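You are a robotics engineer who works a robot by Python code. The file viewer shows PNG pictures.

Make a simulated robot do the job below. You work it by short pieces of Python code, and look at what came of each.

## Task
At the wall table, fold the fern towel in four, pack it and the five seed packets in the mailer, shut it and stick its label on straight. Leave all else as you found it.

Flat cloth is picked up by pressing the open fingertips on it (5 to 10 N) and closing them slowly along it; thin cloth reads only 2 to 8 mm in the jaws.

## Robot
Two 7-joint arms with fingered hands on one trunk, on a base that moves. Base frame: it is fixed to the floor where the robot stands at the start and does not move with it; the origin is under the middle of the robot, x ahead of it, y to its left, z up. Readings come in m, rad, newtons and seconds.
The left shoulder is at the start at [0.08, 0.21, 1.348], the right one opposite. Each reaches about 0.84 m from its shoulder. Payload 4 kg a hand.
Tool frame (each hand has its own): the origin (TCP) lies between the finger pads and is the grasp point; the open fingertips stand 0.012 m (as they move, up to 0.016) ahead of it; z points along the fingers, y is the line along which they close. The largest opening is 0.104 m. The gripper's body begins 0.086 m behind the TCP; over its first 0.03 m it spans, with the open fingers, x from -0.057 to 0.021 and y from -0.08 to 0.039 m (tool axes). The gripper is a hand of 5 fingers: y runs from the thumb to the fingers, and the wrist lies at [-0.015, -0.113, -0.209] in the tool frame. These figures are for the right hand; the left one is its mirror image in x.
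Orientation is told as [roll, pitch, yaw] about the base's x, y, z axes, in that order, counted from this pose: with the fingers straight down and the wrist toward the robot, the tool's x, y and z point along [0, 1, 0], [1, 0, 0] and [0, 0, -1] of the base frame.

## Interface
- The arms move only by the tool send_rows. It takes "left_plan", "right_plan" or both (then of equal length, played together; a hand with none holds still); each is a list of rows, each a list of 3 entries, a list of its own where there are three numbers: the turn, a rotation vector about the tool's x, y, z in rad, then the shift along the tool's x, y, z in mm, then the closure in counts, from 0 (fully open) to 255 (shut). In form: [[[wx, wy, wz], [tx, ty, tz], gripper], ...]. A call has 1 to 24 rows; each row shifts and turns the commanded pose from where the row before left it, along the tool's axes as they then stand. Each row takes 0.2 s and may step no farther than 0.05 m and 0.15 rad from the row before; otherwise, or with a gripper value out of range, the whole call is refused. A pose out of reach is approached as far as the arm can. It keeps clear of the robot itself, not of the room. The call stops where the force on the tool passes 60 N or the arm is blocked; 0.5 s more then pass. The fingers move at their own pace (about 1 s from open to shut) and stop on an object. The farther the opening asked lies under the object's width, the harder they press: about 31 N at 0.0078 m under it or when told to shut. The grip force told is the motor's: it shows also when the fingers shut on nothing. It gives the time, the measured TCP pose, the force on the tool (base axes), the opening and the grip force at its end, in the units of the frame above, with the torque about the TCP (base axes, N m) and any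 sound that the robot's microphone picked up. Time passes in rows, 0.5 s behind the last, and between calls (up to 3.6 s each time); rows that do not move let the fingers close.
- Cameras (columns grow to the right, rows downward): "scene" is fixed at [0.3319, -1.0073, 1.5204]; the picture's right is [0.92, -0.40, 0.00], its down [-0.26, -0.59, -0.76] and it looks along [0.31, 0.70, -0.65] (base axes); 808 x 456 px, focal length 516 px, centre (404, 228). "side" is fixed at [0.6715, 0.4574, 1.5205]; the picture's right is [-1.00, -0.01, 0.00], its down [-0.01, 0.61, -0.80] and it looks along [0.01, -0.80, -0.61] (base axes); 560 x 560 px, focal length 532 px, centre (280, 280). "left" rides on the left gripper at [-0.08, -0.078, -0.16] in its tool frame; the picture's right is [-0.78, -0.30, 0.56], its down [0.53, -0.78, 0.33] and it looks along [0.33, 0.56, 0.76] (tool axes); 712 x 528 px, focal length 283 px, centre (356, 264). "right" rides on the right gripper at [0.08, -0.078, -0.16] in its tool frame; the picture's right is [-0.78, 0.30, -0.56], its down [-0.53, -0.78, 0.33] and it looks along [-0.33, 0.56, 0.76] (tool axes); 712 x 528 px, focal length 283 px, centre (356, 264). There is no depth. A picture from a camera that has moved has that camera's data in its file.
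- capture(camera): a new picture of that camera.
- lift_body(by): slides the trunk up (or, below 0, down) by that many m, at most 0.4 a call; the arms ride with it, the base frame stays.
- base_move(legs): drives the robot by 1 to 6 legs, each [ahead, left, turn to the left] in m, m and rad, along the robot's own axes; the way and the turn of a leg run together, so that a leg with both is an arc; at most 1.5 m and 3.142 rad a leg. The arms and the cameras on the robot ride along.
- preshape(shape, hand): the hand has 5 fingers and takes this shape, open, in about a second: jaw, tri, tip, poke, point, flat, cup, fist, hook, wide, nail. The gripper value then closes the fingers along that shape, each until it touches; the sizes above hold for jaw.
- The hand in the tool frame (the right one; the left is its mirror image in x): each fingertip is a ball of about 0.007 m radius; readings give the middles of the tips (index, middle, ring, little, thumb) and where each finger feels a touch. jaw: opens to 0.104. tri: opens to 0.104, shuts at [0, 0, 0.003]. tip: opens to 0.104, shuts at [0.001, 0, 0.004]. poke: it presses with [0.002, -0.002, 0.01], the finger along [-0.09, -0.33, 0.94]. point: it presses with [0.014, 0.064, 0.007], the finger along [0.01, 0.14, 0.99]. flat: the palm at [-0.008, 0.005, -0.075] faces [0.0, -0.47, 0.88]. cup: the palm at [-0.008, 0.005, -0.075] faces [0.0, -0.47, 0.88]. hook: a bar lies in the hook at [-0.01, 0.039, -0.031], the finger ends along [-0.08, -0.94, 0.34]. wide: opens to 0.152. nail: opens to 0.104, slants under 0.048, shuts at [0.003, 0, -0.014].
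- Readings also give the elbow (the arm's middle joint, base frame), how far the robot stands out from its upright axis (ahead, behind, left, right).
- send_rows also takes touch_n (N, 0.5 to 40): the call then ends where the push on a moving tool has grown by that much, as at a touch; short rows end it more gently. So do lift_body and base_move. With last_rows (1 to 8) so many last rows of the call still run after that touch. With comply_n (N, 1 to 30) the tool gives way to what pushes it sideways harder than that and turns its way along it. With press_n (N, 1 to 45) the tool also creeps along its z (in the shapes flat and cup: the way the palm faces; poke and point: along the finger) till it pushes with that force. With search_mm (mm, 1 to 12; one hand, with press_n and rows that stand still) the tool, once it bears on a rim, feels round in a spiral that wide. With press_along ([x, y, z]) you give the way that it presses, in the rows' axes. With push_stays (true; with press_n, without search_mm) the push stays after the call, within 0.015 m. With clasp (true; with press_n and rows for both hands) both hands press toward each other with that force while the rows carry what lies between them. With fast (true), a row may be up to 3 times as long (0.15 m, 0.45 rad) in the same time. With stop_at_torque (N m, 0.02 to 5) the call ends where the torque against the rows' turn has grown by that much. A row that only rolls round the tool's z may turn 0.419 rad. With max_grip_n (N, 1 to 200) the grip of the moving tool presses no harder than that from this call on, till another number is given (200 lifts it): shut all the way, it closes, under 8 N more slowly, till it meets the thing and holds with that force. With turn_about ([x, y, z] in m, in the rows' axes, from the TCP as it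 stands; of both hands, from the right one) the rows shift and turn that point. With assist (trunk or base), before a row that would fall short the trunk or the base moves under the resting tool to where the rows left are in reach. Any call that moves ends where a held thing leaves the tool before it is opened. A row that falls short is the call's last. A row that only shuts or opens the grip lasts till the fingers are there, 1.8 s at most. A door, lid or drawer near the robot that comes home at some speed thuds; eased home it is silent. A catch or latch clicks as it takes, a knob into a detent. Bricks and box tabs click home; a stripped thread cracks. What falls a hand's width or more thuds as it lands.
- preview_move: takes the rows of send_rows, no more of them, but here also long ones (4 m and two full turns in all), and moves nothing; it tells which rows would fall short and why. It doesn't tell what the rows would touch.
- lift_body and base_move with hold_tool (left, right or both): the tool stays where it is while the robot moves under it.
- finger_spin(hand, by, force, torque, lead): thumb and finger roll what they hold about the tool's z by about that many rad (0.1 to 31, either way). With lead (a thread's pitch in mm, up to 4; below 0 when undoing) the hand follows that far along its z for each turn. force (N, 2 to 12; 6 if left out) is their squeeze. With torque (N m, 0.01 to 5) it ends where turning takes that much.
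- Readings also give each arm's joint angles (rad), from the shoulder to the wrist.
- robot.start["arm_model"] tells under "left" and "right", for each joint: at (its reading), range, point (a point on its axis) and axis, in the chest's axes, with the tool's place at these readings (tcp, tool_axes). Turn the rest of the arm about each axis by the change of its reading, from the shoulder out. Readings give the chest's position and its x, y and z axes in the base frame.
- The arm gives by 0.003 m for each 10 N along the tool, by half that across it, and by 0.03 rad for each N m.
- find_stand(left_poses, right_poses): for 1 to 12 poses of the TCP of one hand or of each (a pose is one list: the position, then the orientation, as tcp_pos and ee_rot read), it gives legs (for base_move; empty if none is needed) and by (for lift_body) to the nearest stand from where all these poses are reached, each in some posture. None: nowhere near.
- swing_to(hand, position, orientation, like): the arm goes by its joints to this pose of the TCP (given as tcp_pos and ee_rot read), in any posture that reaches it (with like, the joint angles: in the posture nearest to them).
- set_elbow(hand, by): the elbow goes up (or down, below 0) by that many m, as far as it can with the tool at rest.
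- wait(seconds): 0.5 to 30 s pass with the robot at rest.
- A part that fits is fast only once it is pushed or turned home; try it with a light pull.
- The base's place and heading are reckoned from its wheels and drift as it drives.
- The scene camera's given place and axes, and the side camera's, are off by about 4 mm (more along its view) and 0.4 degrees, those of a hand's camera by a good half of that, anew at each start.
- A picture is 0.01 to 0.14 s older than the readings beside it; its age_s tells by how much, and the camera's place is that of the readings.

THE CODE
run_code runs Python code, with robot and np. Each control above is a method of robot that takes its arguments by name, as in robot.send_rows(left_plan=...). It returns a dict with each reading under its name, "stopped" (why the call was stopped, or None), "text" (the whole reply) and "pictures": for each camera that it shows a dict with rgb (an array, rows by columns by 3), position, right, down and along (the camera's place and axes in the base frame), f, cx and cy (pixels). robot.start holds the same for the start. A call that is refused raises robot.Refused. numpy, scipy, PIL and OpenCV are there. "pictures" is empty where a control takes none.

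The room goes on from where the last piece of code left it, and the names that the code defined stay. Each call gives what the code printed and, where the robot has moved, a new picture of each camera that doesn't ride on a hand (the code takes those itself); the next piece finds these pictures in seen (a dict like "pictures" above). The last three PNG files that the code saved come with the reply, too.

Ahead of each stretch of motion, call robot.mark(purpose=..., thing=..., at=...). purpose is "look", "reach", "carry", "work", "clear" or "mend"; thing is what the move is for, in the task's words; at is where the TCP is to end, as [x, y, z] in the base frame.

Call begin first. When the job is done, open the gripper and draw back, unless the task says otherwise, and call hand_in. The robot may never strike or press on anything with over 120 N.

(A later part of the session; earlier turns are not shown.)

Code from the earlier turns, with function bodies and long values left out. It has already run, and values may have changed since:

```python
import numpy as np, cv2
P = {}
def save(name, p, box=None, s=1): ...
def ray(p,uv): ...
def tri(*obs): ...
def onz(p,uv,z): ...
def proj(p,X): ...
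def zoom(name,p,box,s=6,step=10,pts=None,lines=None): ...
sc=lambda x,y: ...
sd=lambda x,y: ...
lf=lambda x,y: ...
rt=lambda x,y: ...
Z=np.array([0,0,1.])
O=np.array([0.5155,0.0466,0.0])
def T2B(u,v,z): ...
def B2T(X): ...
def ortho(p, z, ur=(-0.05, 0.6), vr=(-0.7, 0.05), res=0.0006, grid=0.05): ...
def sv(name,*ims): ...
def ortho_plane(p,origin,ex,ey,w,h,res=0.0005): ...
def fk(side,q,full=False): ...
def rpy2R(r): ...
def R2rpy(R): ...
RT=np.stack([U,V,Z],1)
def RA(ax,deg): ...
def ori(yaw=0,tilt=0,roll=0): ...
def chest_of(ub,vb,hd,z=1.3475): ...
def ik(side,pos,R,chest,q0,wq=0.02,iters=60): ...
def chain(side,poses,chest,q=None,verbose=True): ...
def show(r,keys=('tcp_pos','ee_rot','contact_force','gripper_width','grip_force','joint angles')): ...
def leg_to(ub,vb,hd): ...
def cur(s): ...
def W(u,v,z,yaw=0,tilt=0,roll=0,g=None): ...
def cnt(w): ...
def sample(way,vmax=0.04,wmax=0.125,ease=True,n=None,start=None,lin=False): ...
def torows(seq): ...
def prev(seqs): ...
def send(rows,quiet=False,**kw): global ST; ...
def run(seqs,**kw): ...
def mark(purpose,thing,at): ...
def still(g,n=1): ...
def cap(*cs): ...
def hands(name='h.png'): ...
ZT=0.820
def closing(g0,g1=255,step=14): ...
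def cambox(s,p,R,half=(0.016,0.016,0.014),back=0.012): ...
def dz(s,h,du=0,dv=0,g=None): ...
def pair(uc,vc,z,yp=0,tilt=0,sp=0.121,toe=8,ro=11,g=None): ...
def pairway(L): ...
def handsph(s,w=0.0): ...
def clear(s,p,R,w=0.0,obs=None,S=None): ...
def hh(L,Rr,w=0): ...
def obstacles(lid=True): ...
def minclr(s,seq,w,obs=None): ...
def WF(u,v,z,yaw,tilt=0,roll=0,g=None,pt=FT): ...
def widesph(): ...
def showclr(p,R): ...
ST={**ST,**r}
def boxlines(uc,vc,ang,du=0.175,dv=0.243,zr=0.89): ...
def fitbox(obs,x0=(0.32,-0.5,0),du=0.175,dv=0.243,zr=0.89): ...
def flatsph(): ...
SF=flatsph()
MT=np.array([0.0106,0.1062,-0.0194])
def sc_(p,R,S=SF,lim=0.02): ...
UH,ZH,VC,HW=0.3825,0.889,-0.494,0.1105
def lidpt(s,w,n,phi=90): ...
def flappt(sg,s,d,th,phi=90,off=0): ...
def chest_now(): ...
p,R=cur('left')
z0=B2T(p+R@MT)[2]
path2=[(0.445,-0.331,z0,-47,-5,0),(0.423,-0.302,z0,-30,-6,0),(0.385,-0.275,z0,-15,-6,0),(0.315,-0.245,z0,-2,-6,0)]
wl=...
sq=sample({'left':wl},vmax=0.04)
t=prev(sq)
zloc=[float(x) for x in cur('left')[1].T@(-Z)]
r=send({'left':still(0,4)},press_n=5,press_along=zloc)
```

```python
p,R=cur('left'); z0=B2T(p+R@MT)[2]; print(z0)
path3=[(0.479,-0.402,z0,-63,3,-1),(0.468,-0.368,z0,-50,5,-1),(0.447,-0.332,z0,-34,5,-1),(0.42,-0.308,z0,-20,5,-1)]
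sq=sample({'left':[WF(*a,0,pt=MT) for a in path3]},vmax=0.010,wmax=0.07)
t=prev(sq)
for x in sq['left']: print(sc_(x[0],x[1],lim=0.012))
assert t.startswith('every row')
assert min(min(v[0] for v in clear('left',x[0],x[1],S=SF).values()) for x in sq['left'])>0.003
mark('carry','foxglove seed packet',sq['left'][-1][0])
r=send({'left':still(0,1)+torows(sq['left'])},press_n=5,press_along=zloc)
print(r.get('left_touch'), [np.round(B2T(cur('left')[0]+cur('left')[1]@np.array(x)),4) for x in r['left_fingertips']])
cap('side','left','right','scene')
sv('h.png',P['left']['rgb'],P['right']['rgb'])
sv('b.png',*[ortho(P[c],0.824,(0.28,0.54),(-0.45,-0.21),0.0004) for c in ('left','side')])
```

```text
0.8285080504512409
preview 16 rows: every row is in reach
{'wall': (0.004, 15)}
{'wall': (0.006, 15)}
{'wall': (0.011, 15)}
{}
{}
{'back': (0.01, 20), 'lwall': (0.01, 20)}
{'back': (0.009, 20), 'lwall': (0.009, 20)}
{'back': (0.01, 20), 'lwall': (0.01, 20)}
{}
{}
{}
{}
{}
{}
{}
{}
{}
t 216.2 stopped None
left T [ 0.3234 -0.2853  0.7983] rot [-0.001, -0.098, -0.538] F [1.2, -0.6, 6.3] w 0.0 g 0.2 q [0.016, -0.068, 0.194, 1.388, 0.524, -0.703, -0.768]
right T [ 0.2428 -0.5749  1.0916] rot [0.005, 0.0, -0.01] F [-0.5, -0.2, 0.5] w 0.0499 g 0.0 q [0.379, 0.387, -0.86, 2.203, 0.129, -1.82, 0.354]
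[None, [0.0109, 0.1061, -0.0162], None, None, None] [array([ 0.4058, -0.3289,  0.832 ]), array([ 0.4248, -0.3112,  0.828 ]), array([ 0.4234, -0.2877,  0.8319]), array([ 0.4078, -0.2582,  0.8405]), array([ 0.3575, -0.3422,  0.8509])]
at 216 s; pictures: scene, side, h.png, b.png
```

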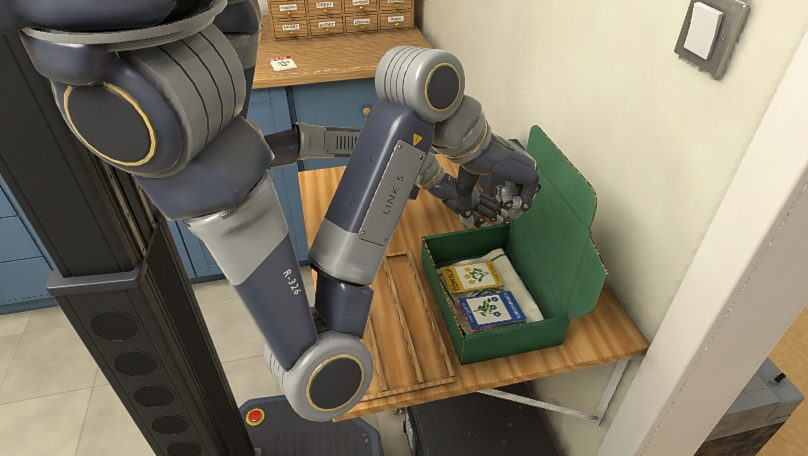

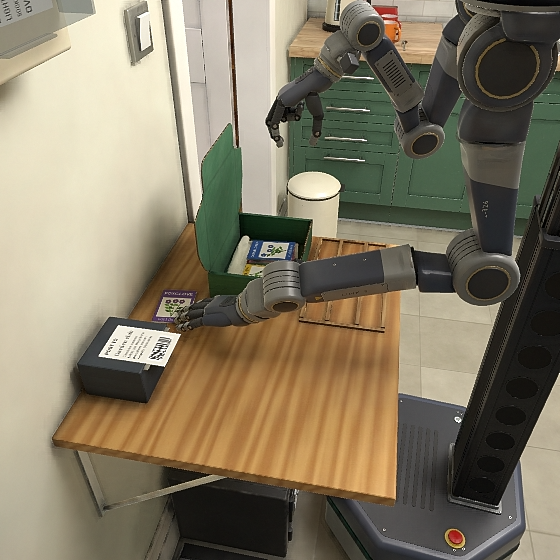

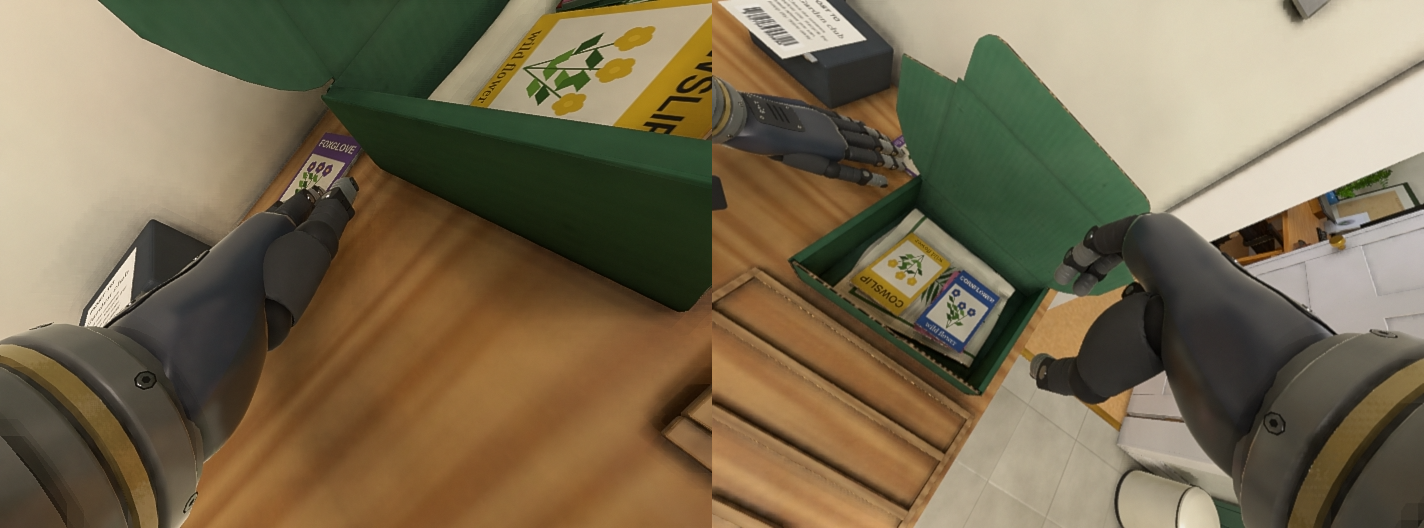

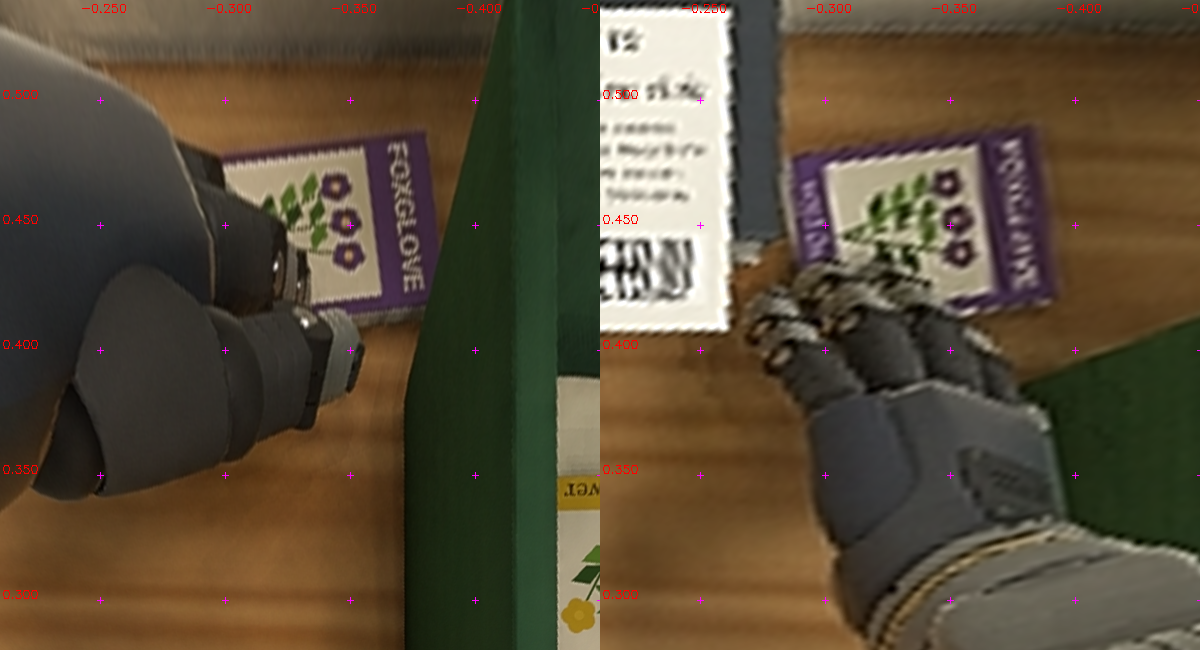

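```python
wl=[W(0.333,-0.287,0.83,-22,3,0,0),W(0.365,-0.29,0.868,-28,0,0,0)]
sq=sample({'left':wl},vmax=0.035)
t=prev(sq)
for x in sq['left']: print(sc_(x[0],x[1],lim=0.02))
assert t.startswith('every row')
mark('mend','foxglove seed packet',wl[-1][0])
r=run(sq)
r=robot.preshape(shape='jaw',hand='left'); ST={**ST,**r}; print(r['left_fingertips'],r.get('left_touch'))
cap('side','left','right','scene')
sv('h.png',P['left']['rgb'],P['right']['rgb'])
sv('b.png',*[ortho(P[c],0.824,(0.30,0.54),(-0.45,-0.21),0.0003) for c in ('left','side')])
```

```text
preview 4 rows: every row is in reach
{}
{}
{'back': (0.019, 20), 'lwall': (0.018, 20), 'dust0': (0.008, 20), 'dust1': (0.008, 20)}
{'dust0': (0.003, 20), 'dust1': (-0.003, 20), 'dust2': (0.002, 21), 'dust3': (0.011, 4)}
{'dust0': (0.007, 20), 'dust1': (0.002, 21), 'dust2': (-0.006, 21), 'dust3': (0.004, 4)}
t 217.5 stopped None
left T [ 0.3624 -0.287   0.8651] rot [-0.012, 0.018, -0.666] F [-0.4, 0.1, -0.1] w 0.0 g 0.3 q [0.035, 0.157, 0.195, 1.44, 0.375, -1.105, -0.717]
right T [ 0.2428 -0.5748  1.0917] rot [0.005, 0.0, -0.01] F [-0.1, 0.0, 0.4] w 0.0499 g 0.0 q [0.379, 0.386, -0.86, 2.206, 0.127, -1.822, 0.354]
[[-0.0063, 0.0604, 0.002], [0.0109, 0.0596, 0.0035], [0.0281, 0.0632, 0.0001], [0.0439, 0.0598, -0.0206], [-0.007, -0.0532, 0.004]] None
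at 220 s; pictures: scene, side, h.png, b.png
```

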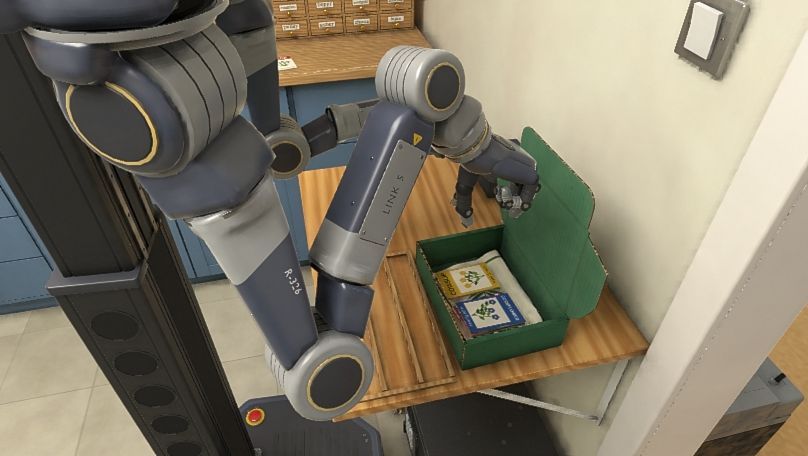

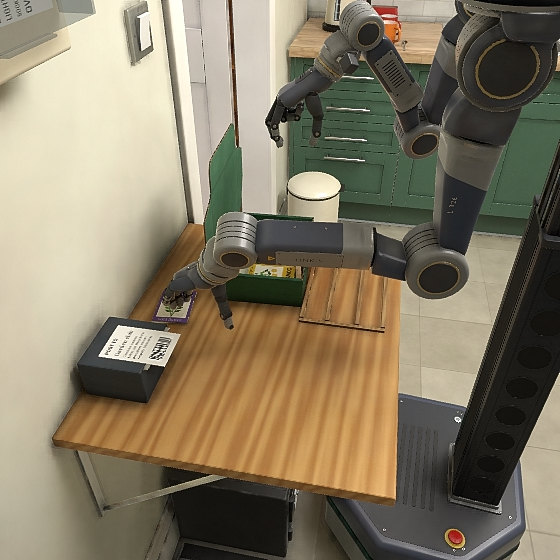

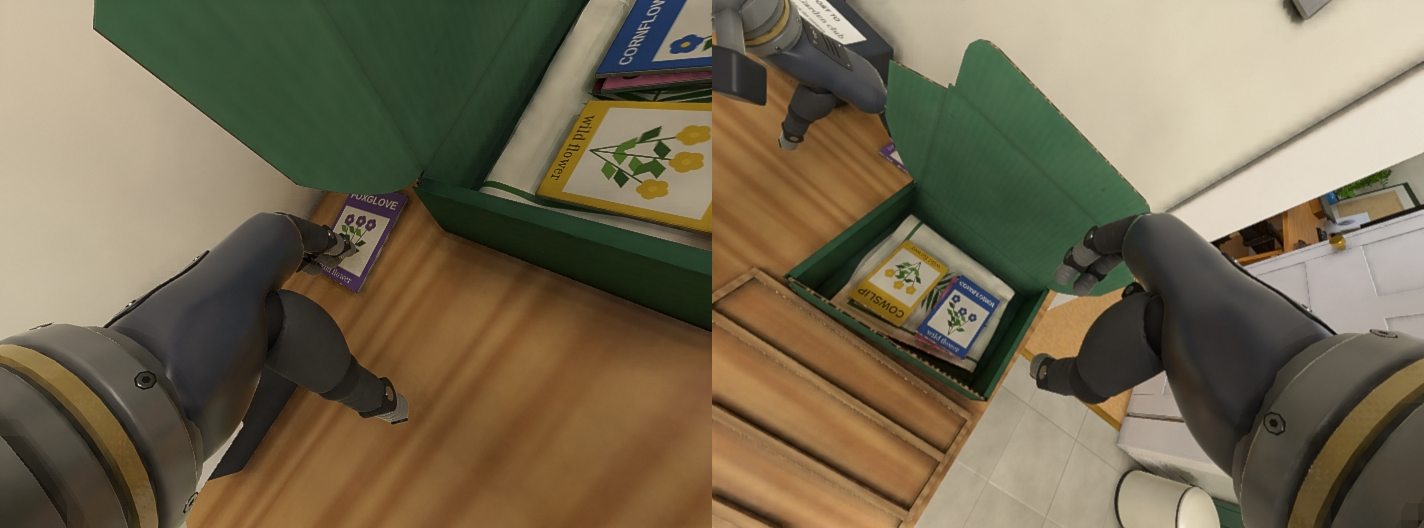

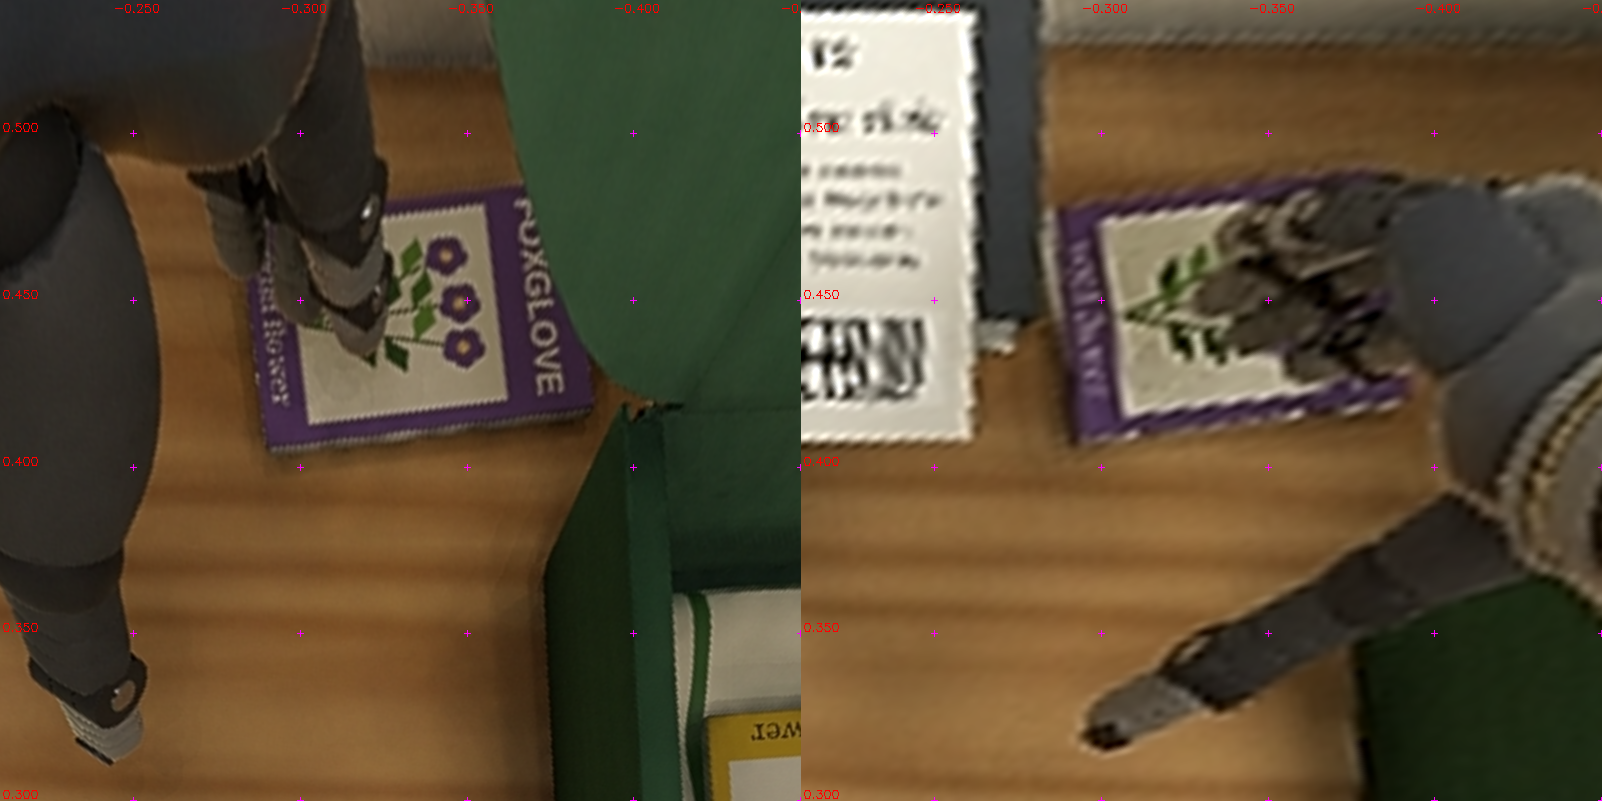

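```python
def setbox(uc,vc,ang):
    global BC,BA; BC=np.array([uc,vc,0.]); BA=RA([0,0,1],ang)
def bx(a,b,z): return BC+BA@np.array([a,b,0])+[0,0,z]   # box coords -> table coords
HU=0.086
def lidpt(s,w,n,phi=90):
    a=np.radians(phi); return bx(HU-s*np.cos(a)-n*np.sin(a),w,ZH+s*np.sin(a)-n*np.cos(a))
def lidlines(phi=90,thl=0,thr=0,tk=0):
    L=[[lidpt(0,HW,0,phi),lidpt(0.169,HW,0,phi),lidpt(0.169,-HW,0,phi),lidpt(0,-HW,0,phi),lidpt(0,HW,0,phi)]]
    for sg,th in ((1,thl),(-1,thr)):
        L.append([flappt(sg,s,d,th,phi) for s,d in [(0.003,0),(0.015,0.021),(0.04,0.042),(0.071,0.055),(0.144,0.055),(0.167,0)]])
    a=np.radians(tk)
    L.append([lidpt(0.169+d*np.cos(a),w,d*np.sin(a),phi) for w,d in [(0.106,0),(0.106,0.04),(0.09,0.058),(-0.09,0.058),(-0.106,0.04),(-0.106,0)]])
    return [[T2B(*x) for x in l] for l in L]
setbox(0.292,-0.496,3)
L0=boxlines(0.292,-0.496,3)+lidlines()
sv('a.png',zoom(None,P['right'],(60,20,460,420),3,lines=L0,step=20))
sv('b.png',zoom(None,P['scene'],(380,110,630,390),4,lines=L0,step=20))
sv('c.png',zoom(None,P['left'],(60,0,712,360),2,lines=L0,step=20))
```

```text
at 220 s; pictures: a.png, b.png, c.png
```

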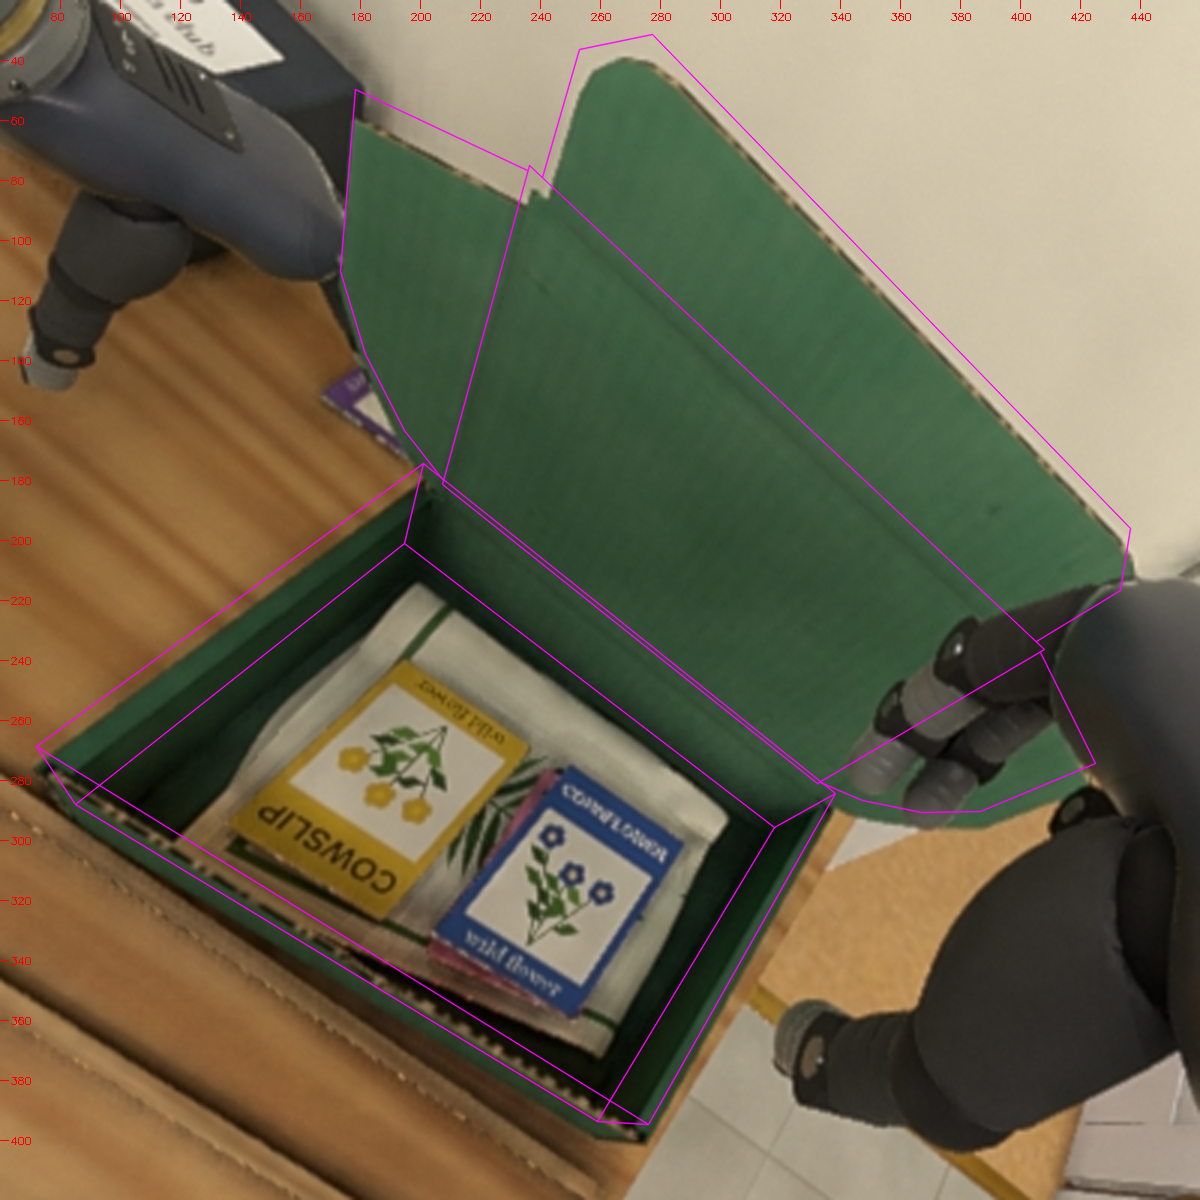

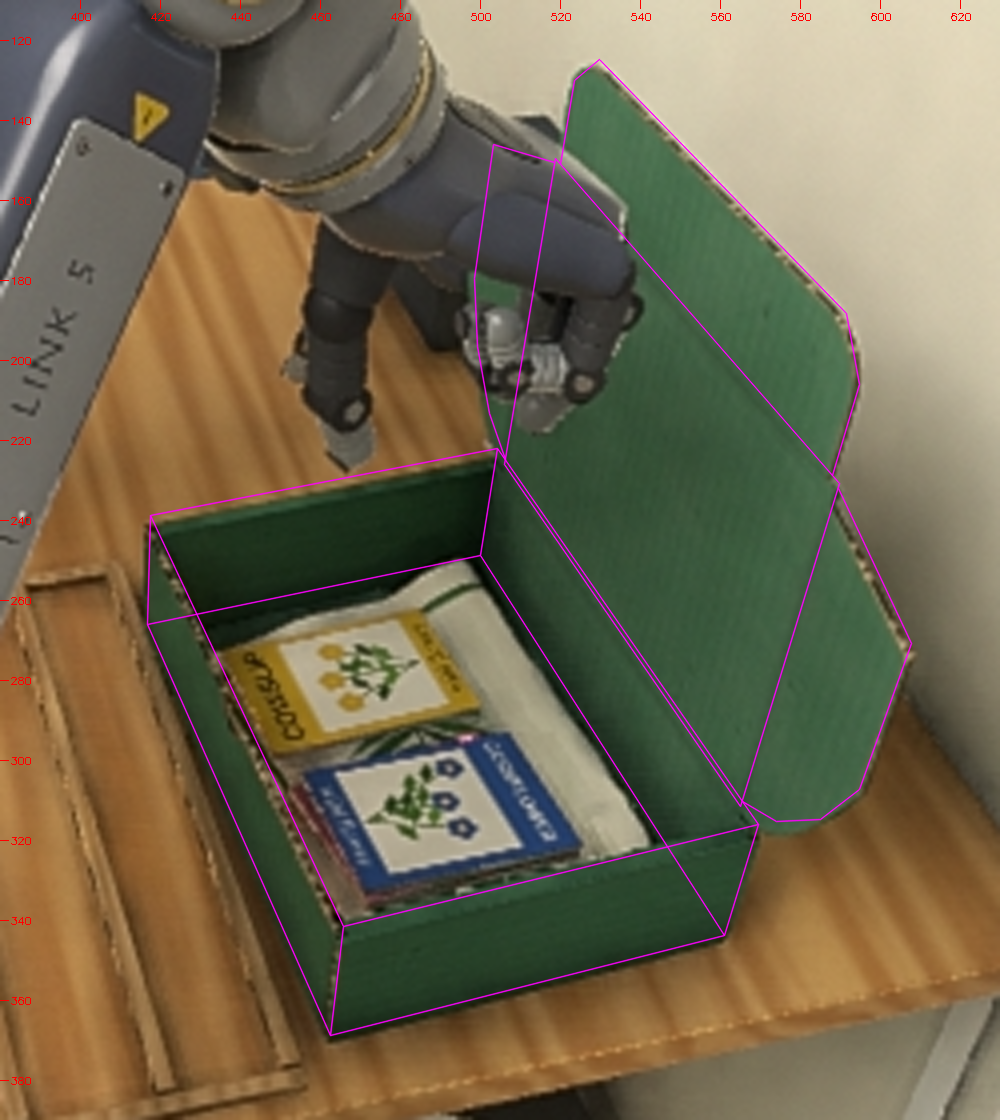

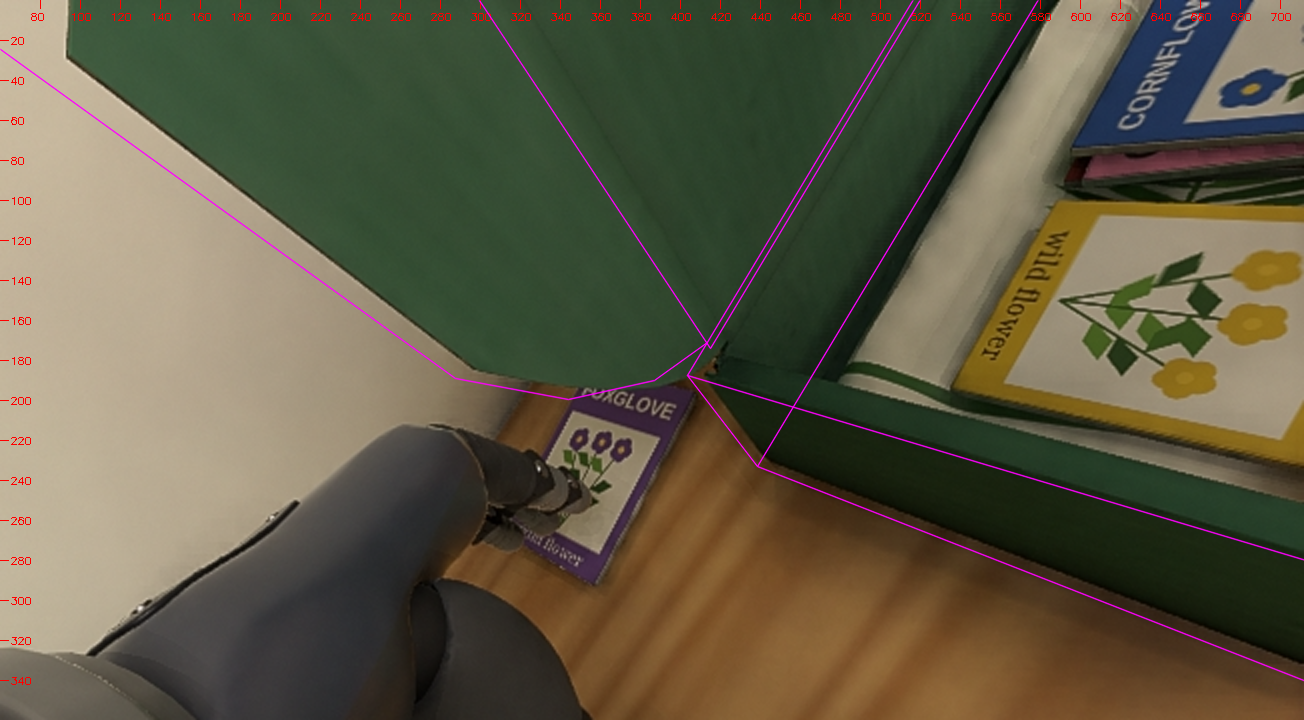

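```python
from scipy.spatial import cKDTree
ZH=0.886; setbox(0.2905,-0.4985,3)
DP=np.array([(0.003,0),(0.015,0.023),(0.04,0.042),(0.071,0.055),(0.144,0.055),(0.167,0)])
def cloud(phi=90,thl=0,thr=0,tk=0,h=0.004):
    o={}
    o['lid']=[lidpt(s,w,0,phi) for s in np.arange(0,0.1691,h) for w in np.arange(-HW,HW+1e-4,h)]
    for nm,sg,th in (('dl',1,thl),('dr',-1,thr)):
        o[nm]=[flappt(sg,s,d,th,phi) for s in np.arange(0.003,0.167,h) for d in np.linspace(0,np.interp(s,DP[:,0],DP[:,1]),14)]
    a=np.radians(tk)
    o['tuck']=[lidpt(0.169+d*np.cos(a),w,d*np.sin(a),phi) for d in np.linspace(0,0.058,15) for w in np.arange(-0.104,0.1041,h)]
    zs=np.linspace(ZT,0.888,18)
    o['front']=[bx(-0.0865,w,z) for w in np.arange(-0.12,0.1201,h) for z in zs]
    o['back']=[bx(0.0865,w,z) for w in np.arange(-0.12,0.1201,h) for z in zs]
    o['sides']=[bx(a_,w,z) for a_ in np.arange(-0.0865,0.087,h) for w in (-0.12,-0.112,0.112,0.12) for z in zs]
    return {k:cKDTree(np.array(v)) for k,v in o.items()}
FIX={'printer':((0.403,-0.21,ZT),(0.515,-0.088,0.896)),'label':((0.372,-0.19,0.894),(0.49,-0.11,0.898)),'wall':((0.528,-0.66,0),(0.7,0.5,2)),'frame':((0.50,-0.78,0),(0.7,-0.66,2.1))}
def clr(s,p,R,S,CL,skip=()):
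    C=(p+S[:,:3]@R.T-O)@RT; out=clear(s,p,R,obs=FIX,S=S)
    for k,T_ in CL.items():
        if k in skip: continue
        d=T_.query(C)[0]-S[:,3]-0.0015; out[k]=(round(float(d.min()),3),int(d.argmin()))
    return out
def chk(s,seq,S,CL,lim=0.015,skip=(),pr=True):
    m=1
    for x in seq:
        SS=S if S is not None else handsph(s,0.104*(1-x[2]/255))
        c=clr(s,x[0],x[1],SS,CL,skip); m=min(m,min(v[0] for v in c.values()))
        if pr: print(np.round(B2T(x[0]),3),{k:v for k,v in c.items() if v[0]<lim})
    return m
CL=cloud()
JI=np.array([-0.006,0.059,0.003])
wl=[WF(0.47,-0.325,0.853,-32,0,0,0,pt=JI),WF(0.495,-0.352,0.842,-36,0,0,0,pt=JI),WF(0.4955,-0.354,0.8292,-36,0,0,0,pt=JI)]
sq=sample({'left':wl},vmax=0.03); print(chk('left',sq['left'],None,CL)); t=prev(sq)
print('thumb',B2T(wl[-1][0]+wl[-1][1]@np.array([0,-0.06,0.002])))
wl2=[WF(0.455,-0.33,0.8292,-25,0,0,0,pt=JI),WF(0.41,-0.305,0.8292,-10,0,0,0,pt=JI),WF(0.375,-0.29,0.8292,0,0,0,0,pt=JI)]
sq2=sample({'left':wl2},vmax=0.02,start={'left':wl[-1][:2]}); print(chk('left',sq2['left'],None,CL))
```

```text
[ 0.363 -0.287  0.864] {}
[ 0.377 -0.287  0.864] {}
[ 0.402 -0.287  0.86 ] {}
[ 0.423 -0.289  0.856] {}
[ 0.445 -0.304  0.85 ] {'wall': (0.003, 15)}
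[ 0.451 -0.313  0.842] {'wall': (-0.003, 15)}
[ 0.451 -0.314  0.832] {'wall': (-0.003, 15), 'dl': (0.014, 35)}
-0.003
preview 6 rows: every row is in reach
thumb [ 0.4028 -0.2792  0.8302]
[ 0.451 -0.314  0.832] {'wall': (-0.003, 15), 'dl': (0.014, 35)}
[ 0.443 -0.311  0.832] {'wall': (0.005, 15)}
[ 0.425 -0.306  0.832] {}
[ 0.408 -0.301  0.832] {}
[ 0.39  -0.296  0.832] {}
[ 0.372 -0.292  0.832] {}
[ 0.354 -0.289  0.832] {}
[ 0.336 -0.286  0.832] {}
[ 0.322 -0.285  0.832] {}
[ 0.316 -0.284  0.832] {}
-0.003
at 222 s; pictures: scene, side
```

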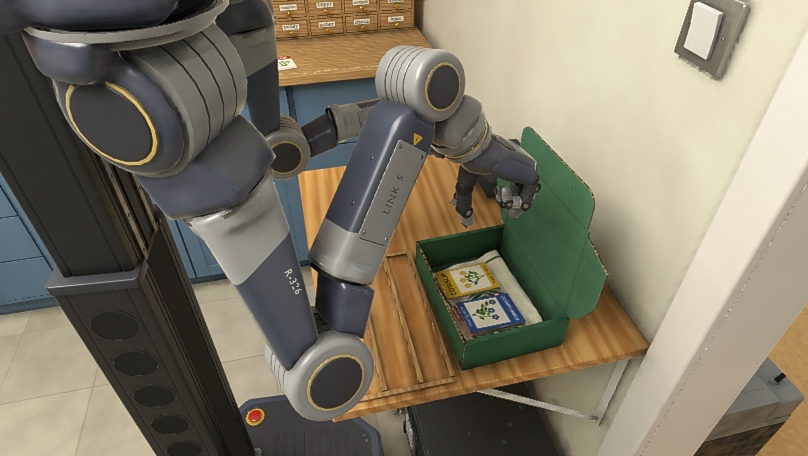

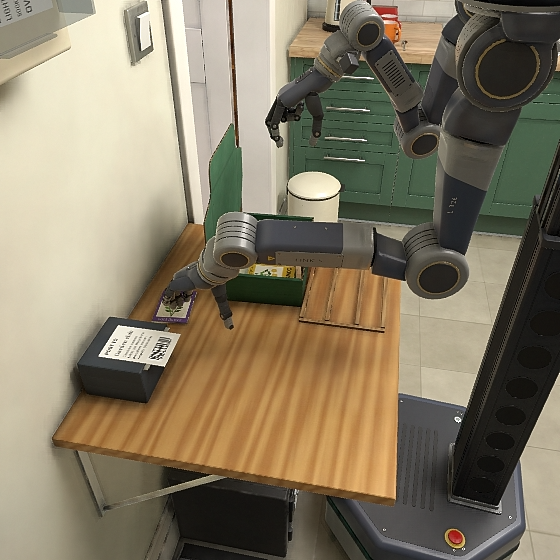

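```python
for yaw in (-30,-25,-20,-15):
  for roll in (0,-3):
    w=WF(0.494,-0.352,0.8292,yaw,0,roll,0,pt=JI)
    print(yaw,roll,end=' '); chk('left',[w],None,CL,lim=0.02); print('   thumb',np.round(B2T(w[0]+w[1]@np.array([0,-0.06,0.002])),4))
```

```text
-30 0 [ 0.446 -0.317  0.832] {'wall': (0.002, 15), 'dl': (0.009, 35)}
   thumb [ 0.3939 -0.2873  0.8302]
-30 -3 [ 0.446 -0.317  0.832] {'wall': (0.002, 15), 'dl': (0.01, 35)}
   thumb [ 0.394  -0.2873  0.8299]
-25 0 [ 0.443 -0.322  0.832] {'wall': (0.006, 15), 'dl': (0.009, 35)}
   thumb [ 0.3887 -0.2963  0.8302]
-25 -3 [ 0.443 -0.321  0.832] {'wall': (0.006, 15), 'dl': (0.006, 35)}
   thumb [ 0.3887 -0.2962  0.8299]
-20 0 [ 0.441 -0.326  0.832] {'wall': (0.01, 15), 'dl': (0.001, 32)}
   thumb [ 0.3842 -0.3057  0.8302]
-20 -3 [ 0.441 -0.326  0.832] {'wall': (0.01, 15), 'dl': (0.007, 35)}
   thumb [ 0.3842 -0.3056  0.8299]
-15 0 [ 0.439 -0.331  0.832] {'wall': (0.014, 15), 'lid': (0.017, 34), 'dl': (-0.01, 32)}
   thumb [ 0.3806 -0.3154  0.8302]
-15 -3 [ 0.439 -0.331  0.832] {'wall': (0.014, 15), 'lid': (0.014, 34), 'dl': (-0.002, 32)}
   thumb [ 0.3806 -0.3154  0.8299]
at 222 s; pictures: none, as the robot has not moved
```

```python
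wl=[WF(0.47,-0.327,0.853,-26,0,0,0,pt=JI),WF(0.4935,-0.345,0.842,-25,0,0,0,pt=JI),WF(0.4935,-0.346,0.8292,-25,0,0,0,pt=JI)]
sq=sample({'left':wl},vmax=0.03); m=chk('left',sq['left'],None,CL,pr=False); t=prev(sq); print(m)
assert m>0.004 and t.startswith('every row')
mark('reach','foxglove seed packet',wl[-1][0])
r=run(sq); print(r.get('left_touch'),[np.round(B2T(cur('left')[0]+cur('left')[1]@np.array(x)),4) for x in r['left_fingertips']])
cap('side','left')
sv('b.png',*[ortho(P[c],0.824,(0.30,0.54),(-0.45,-0.21),0.0003) for c in ('left','side')])
sv('h.png',P['left']['rgb'])
```

```text
preview 5 rows: every row is in reach
0.007
t 226.0 stopped None
left T [ 0.4415 -0.3158  0.8298] rot [0.002, 0.0, -0.621] F [-0.3, 0.2, 2.0] w 0.0971 g 0.0 q [-0.01, 0.394, 0.168, 1.037, 0.309, -0.873, -0.653]
right T [ 0.2426 -0.575   1.0917] rot [0.005, 0.0, -0.01] F [0.3, -0.9, -0.1] w 0.0499 g 0.1 q [0.379, 0.386, -0.862, 2.206, 0.127, -1.82, 0.354]
[None, [0.0079, 0.062, 0.0117], None, None, None] [array([ 0.4922, -0.3467,  0.827 ]), array([ 0.4991, -0.3305,  0.8275]), array([ 0.5075, -0.3166,  0.8293]), array([ 0.512 , -0.3023,  0.85  ]), array([ 0.3873, -0.2902,  0.828 ])]
at 227 s; pictures: scene, side, b.png, h.png
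```

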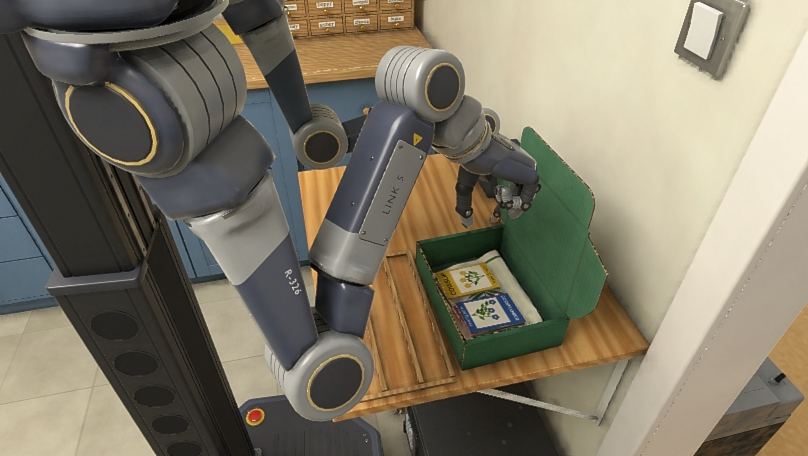

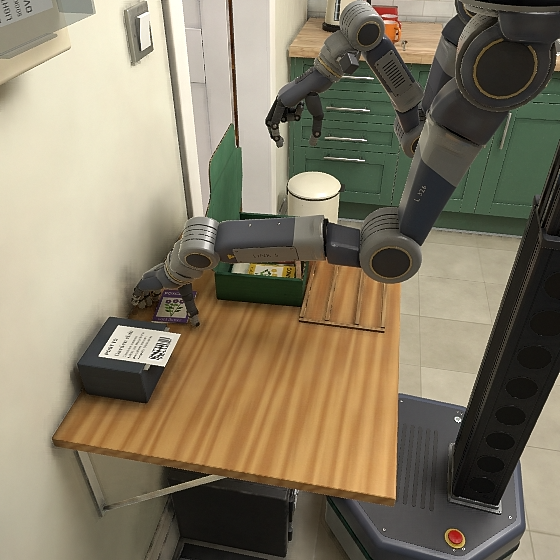

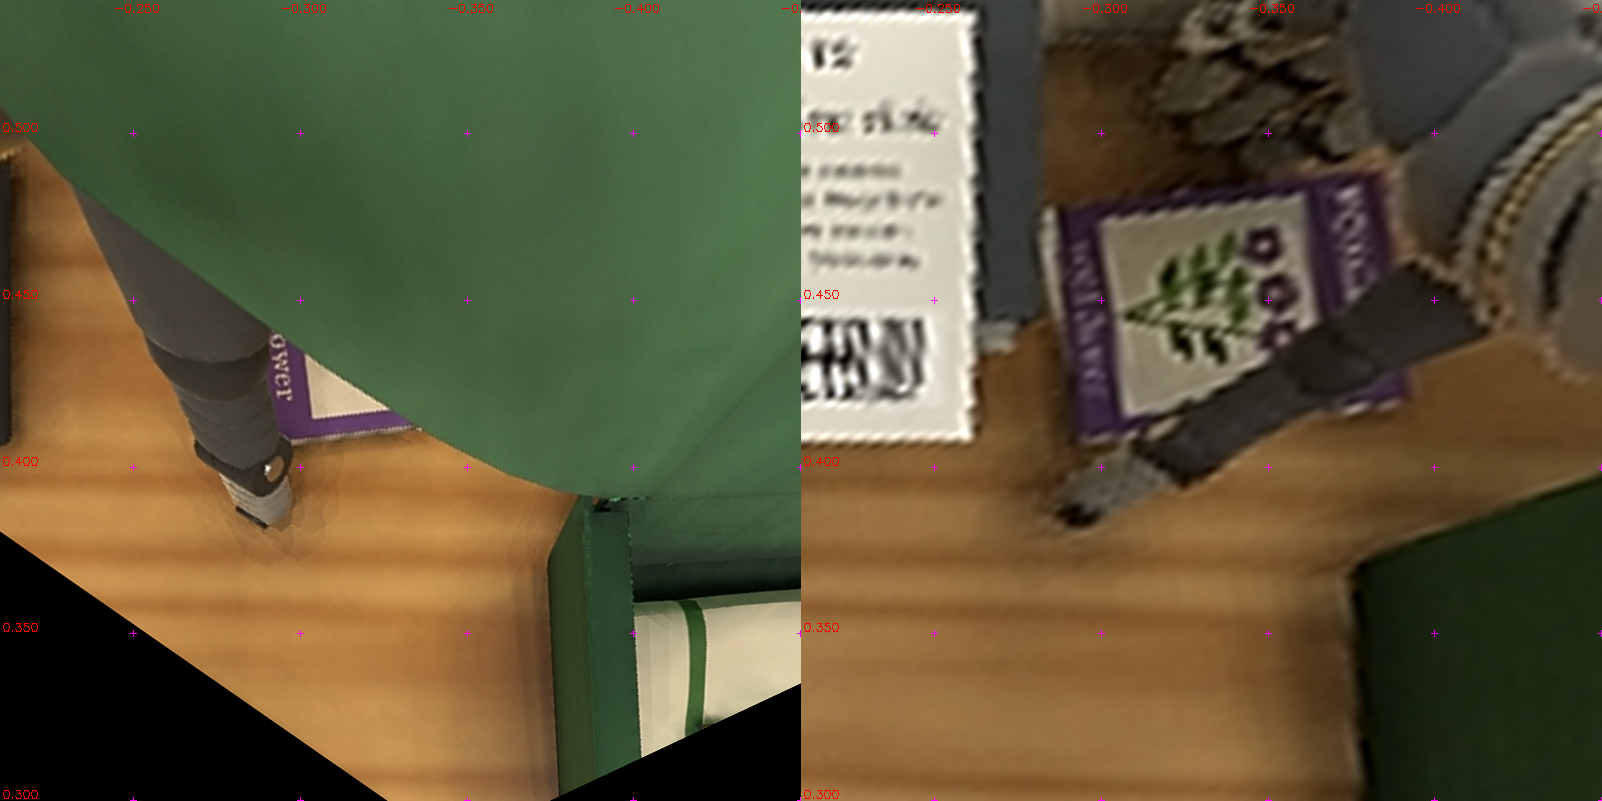

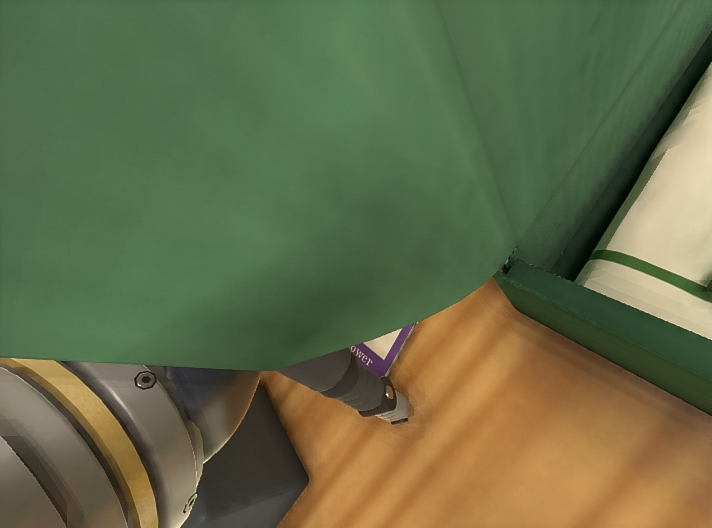

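```python
p,R=cur('left'); z0=B2T(p+R@JI)[2]
wl2=[WF(0.455,-0.322,z0,-22,0,0,0,pt=JI),WF(0.42,-0.300,z0,-13,0,0,0,pt=JI),WF(0.385,-0.287,z0,-2,0,0,0,pt=JI)]
sq=sample({'left':wl2},vmax=0.014); m=chk('left',sq['left'],None,CL,pr=False); t=prev(sq); print(m)
assert m>0.004 and t.startswith('every row')
mark('carry','foxglove seed packet',wl2[-1][0])
r=run(sq,press_n=2); print(r.get('left_touch'),[np.round(B2T(cur('left')[0]+cur('left')[1]@np.array(x)),4) for x in r['left_fingertips']])
cap('side','left')
sv('b.png',*[ortho(P[c],0.824,(0.24,0.48),(-0.42,-0.18),0.0003) for c in ('left','side')])
sv('h.png',P['left']['rgb'])
```

```text
preview 12 rows: every row is in reach
0.008
t 231.9 stopped None
left T [ 0.3254 -0.2802  0.8325] rot [-0.002, 0.0, -0.212] F [1.0, 0.9, 3.1] w 0.0989 g 0.1 q [-0.082, -0.056, 0.152, 1.529, 0.023, -0.824, -0.019]
right T [ 0.2429 -0.5751  1.0917] rot [0.005, 0.0, -0.01] F [-0.1, -1.0, 0.3] w 0.0499 g 0.1 q [0.379, 0.387, -0.86, 2.204, 0.129, -1.82, 0.354]
[None, [0.0107, 0.0624, 0.0119], None, None, None] [array([ 0.3841, -0.2882,  0.8293]), array([ 0.3843, -0.2708,  0.8285]), array([ 0.3863, -0.2546,  0.8318]), array([ 0.3848, -0.2396,  0.8525]), array([ 0.2653, -0.2779,  0.8315])]
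at 232 s; pictures: scene, side, b.png, h.png
```

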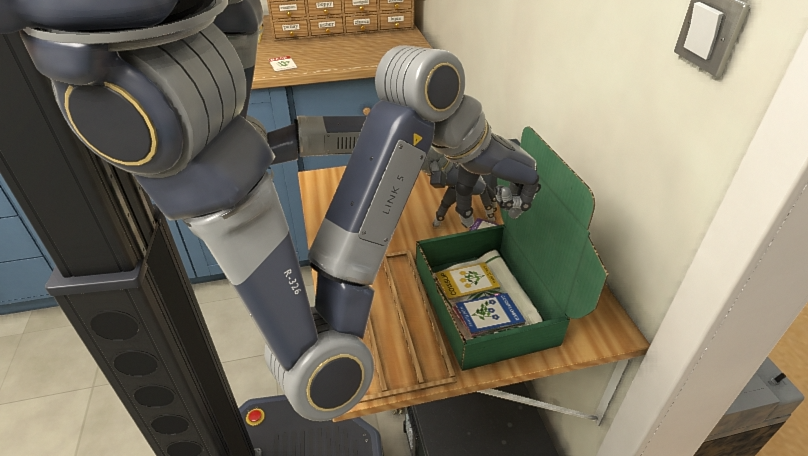

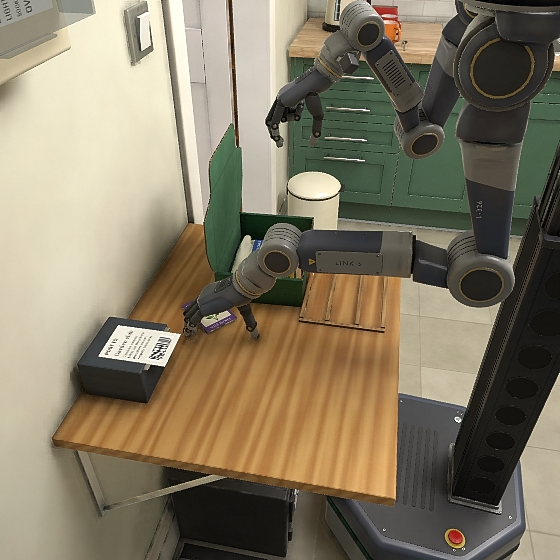

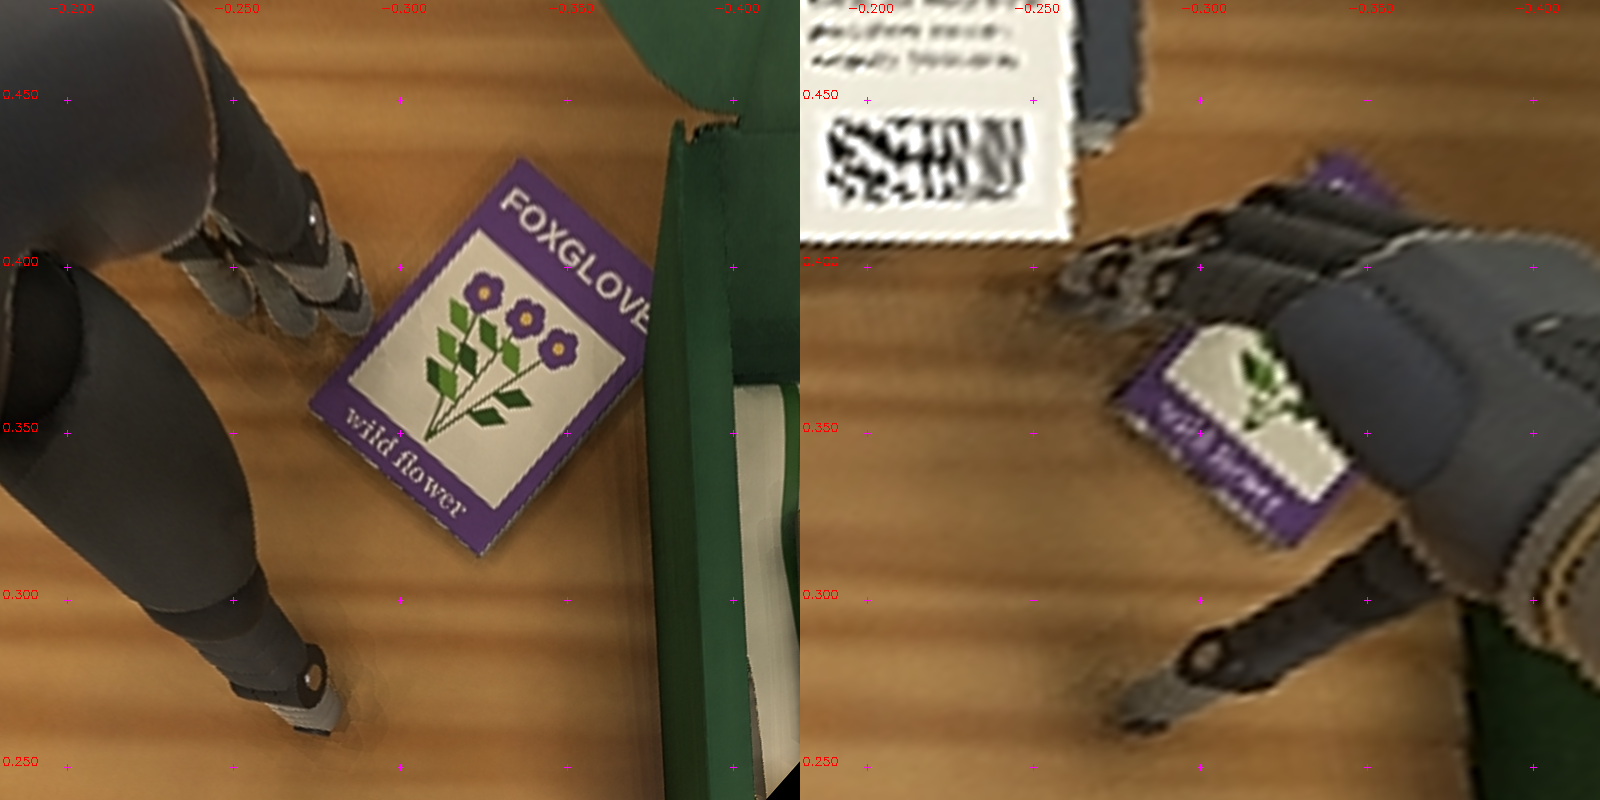

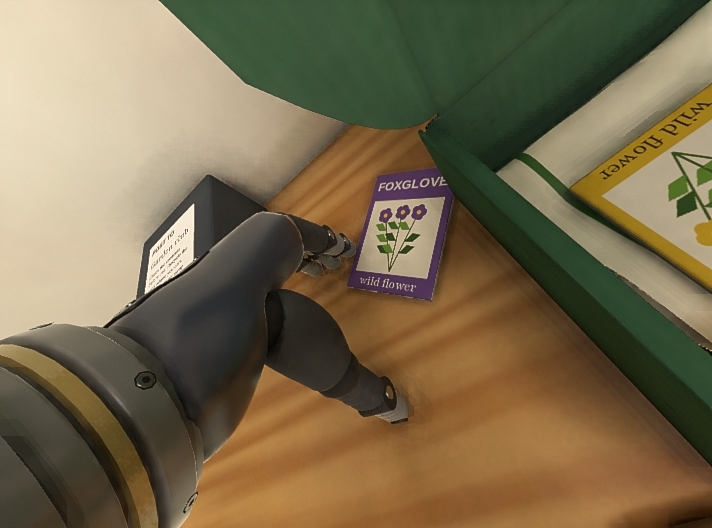

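```python
def pk(cam,pts): return [np.round(B2T(onz(cam,uv,0.824))[:2],4) for uv in pts]
sv('a.png',zoom(None,P['left'],(330,150,480,320),6))
for yaw in (-30,-40,-50,-60):
  for roll in (0,-6,-12):
    w=WF(0.416,-0.374,0.8292,yaw,0,roll,0,pt=JI)
    print(yaw,roll,end=' '); chk('left',[w],None,CL,lim=0.012); print('   thumb',np.round(B2T(w[0]+w[1]@np.array([0,-0.06,0.002])),4))
```

```text
-30 0 [ 0.368 -0.339  0.832] {'dl': (-0.01, 29), 'back': (0.009, 4), 'sides': (0.009, 4)}
   thumb [ 0.3159 -0.3093  0.8302]
-30 -6 [ 0.368 -0.339  0.832] {'dl': (-0.01, 29)}
   thumb [ 0.316  -0.3092  0.8296]
-30 -12 [ 0.368 -0.339  0.831] {'dl': (-0.002, 29)}
   thumb [ 0.316  -0.3092  0.8289]
-40 0 [ 0.375 -0.331  0.832] {'dl': (-0.01, 29)}
   thumb [ 0.3287 -0.2929  0.8302]
-40 -6 [ 0.375 -0.331  0.832] {'dl': (-0.002, 29)}
   thumb [ 0.3287 -0.2929  0.8296]
-40 -12 [ 0.375 -0.331  0.831] {'dl': (0.007, 29)}
   thumb [ 0.3287 -0.2929  0.8289]
-50 0 [ 0.383 -0.325  0.832] {'dl': (-0.002, 29)}
   thumb [ 0.3441 -0.279   0.8302]
-50 -6 [ 0.383 -0.325  0.832] {'dl': (0.007, 29)}
   thumb [ 0.3442 -0.2789  0.8296]
-50 -12 [ 0.383 -0.325  0.831] {}
   thumb [ 0.3442 -0.2789  0.8289]
-60 0 [ 0.392 -0.32   0.832] {'dl': (0.008, 29)}
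   thumb [ 0.3617 -0.2679  0.8302]
-60 -6 [ 0.392 -0.32   0.832] {}
   thumb [ 0.3618 -0.2679  0.8296]
-60 -12 [ 0.392 -0.32   0.831] {}
   thumb [ 0.3618 -0.2679  0.8289]
at 232 s; pictures: a.png
```

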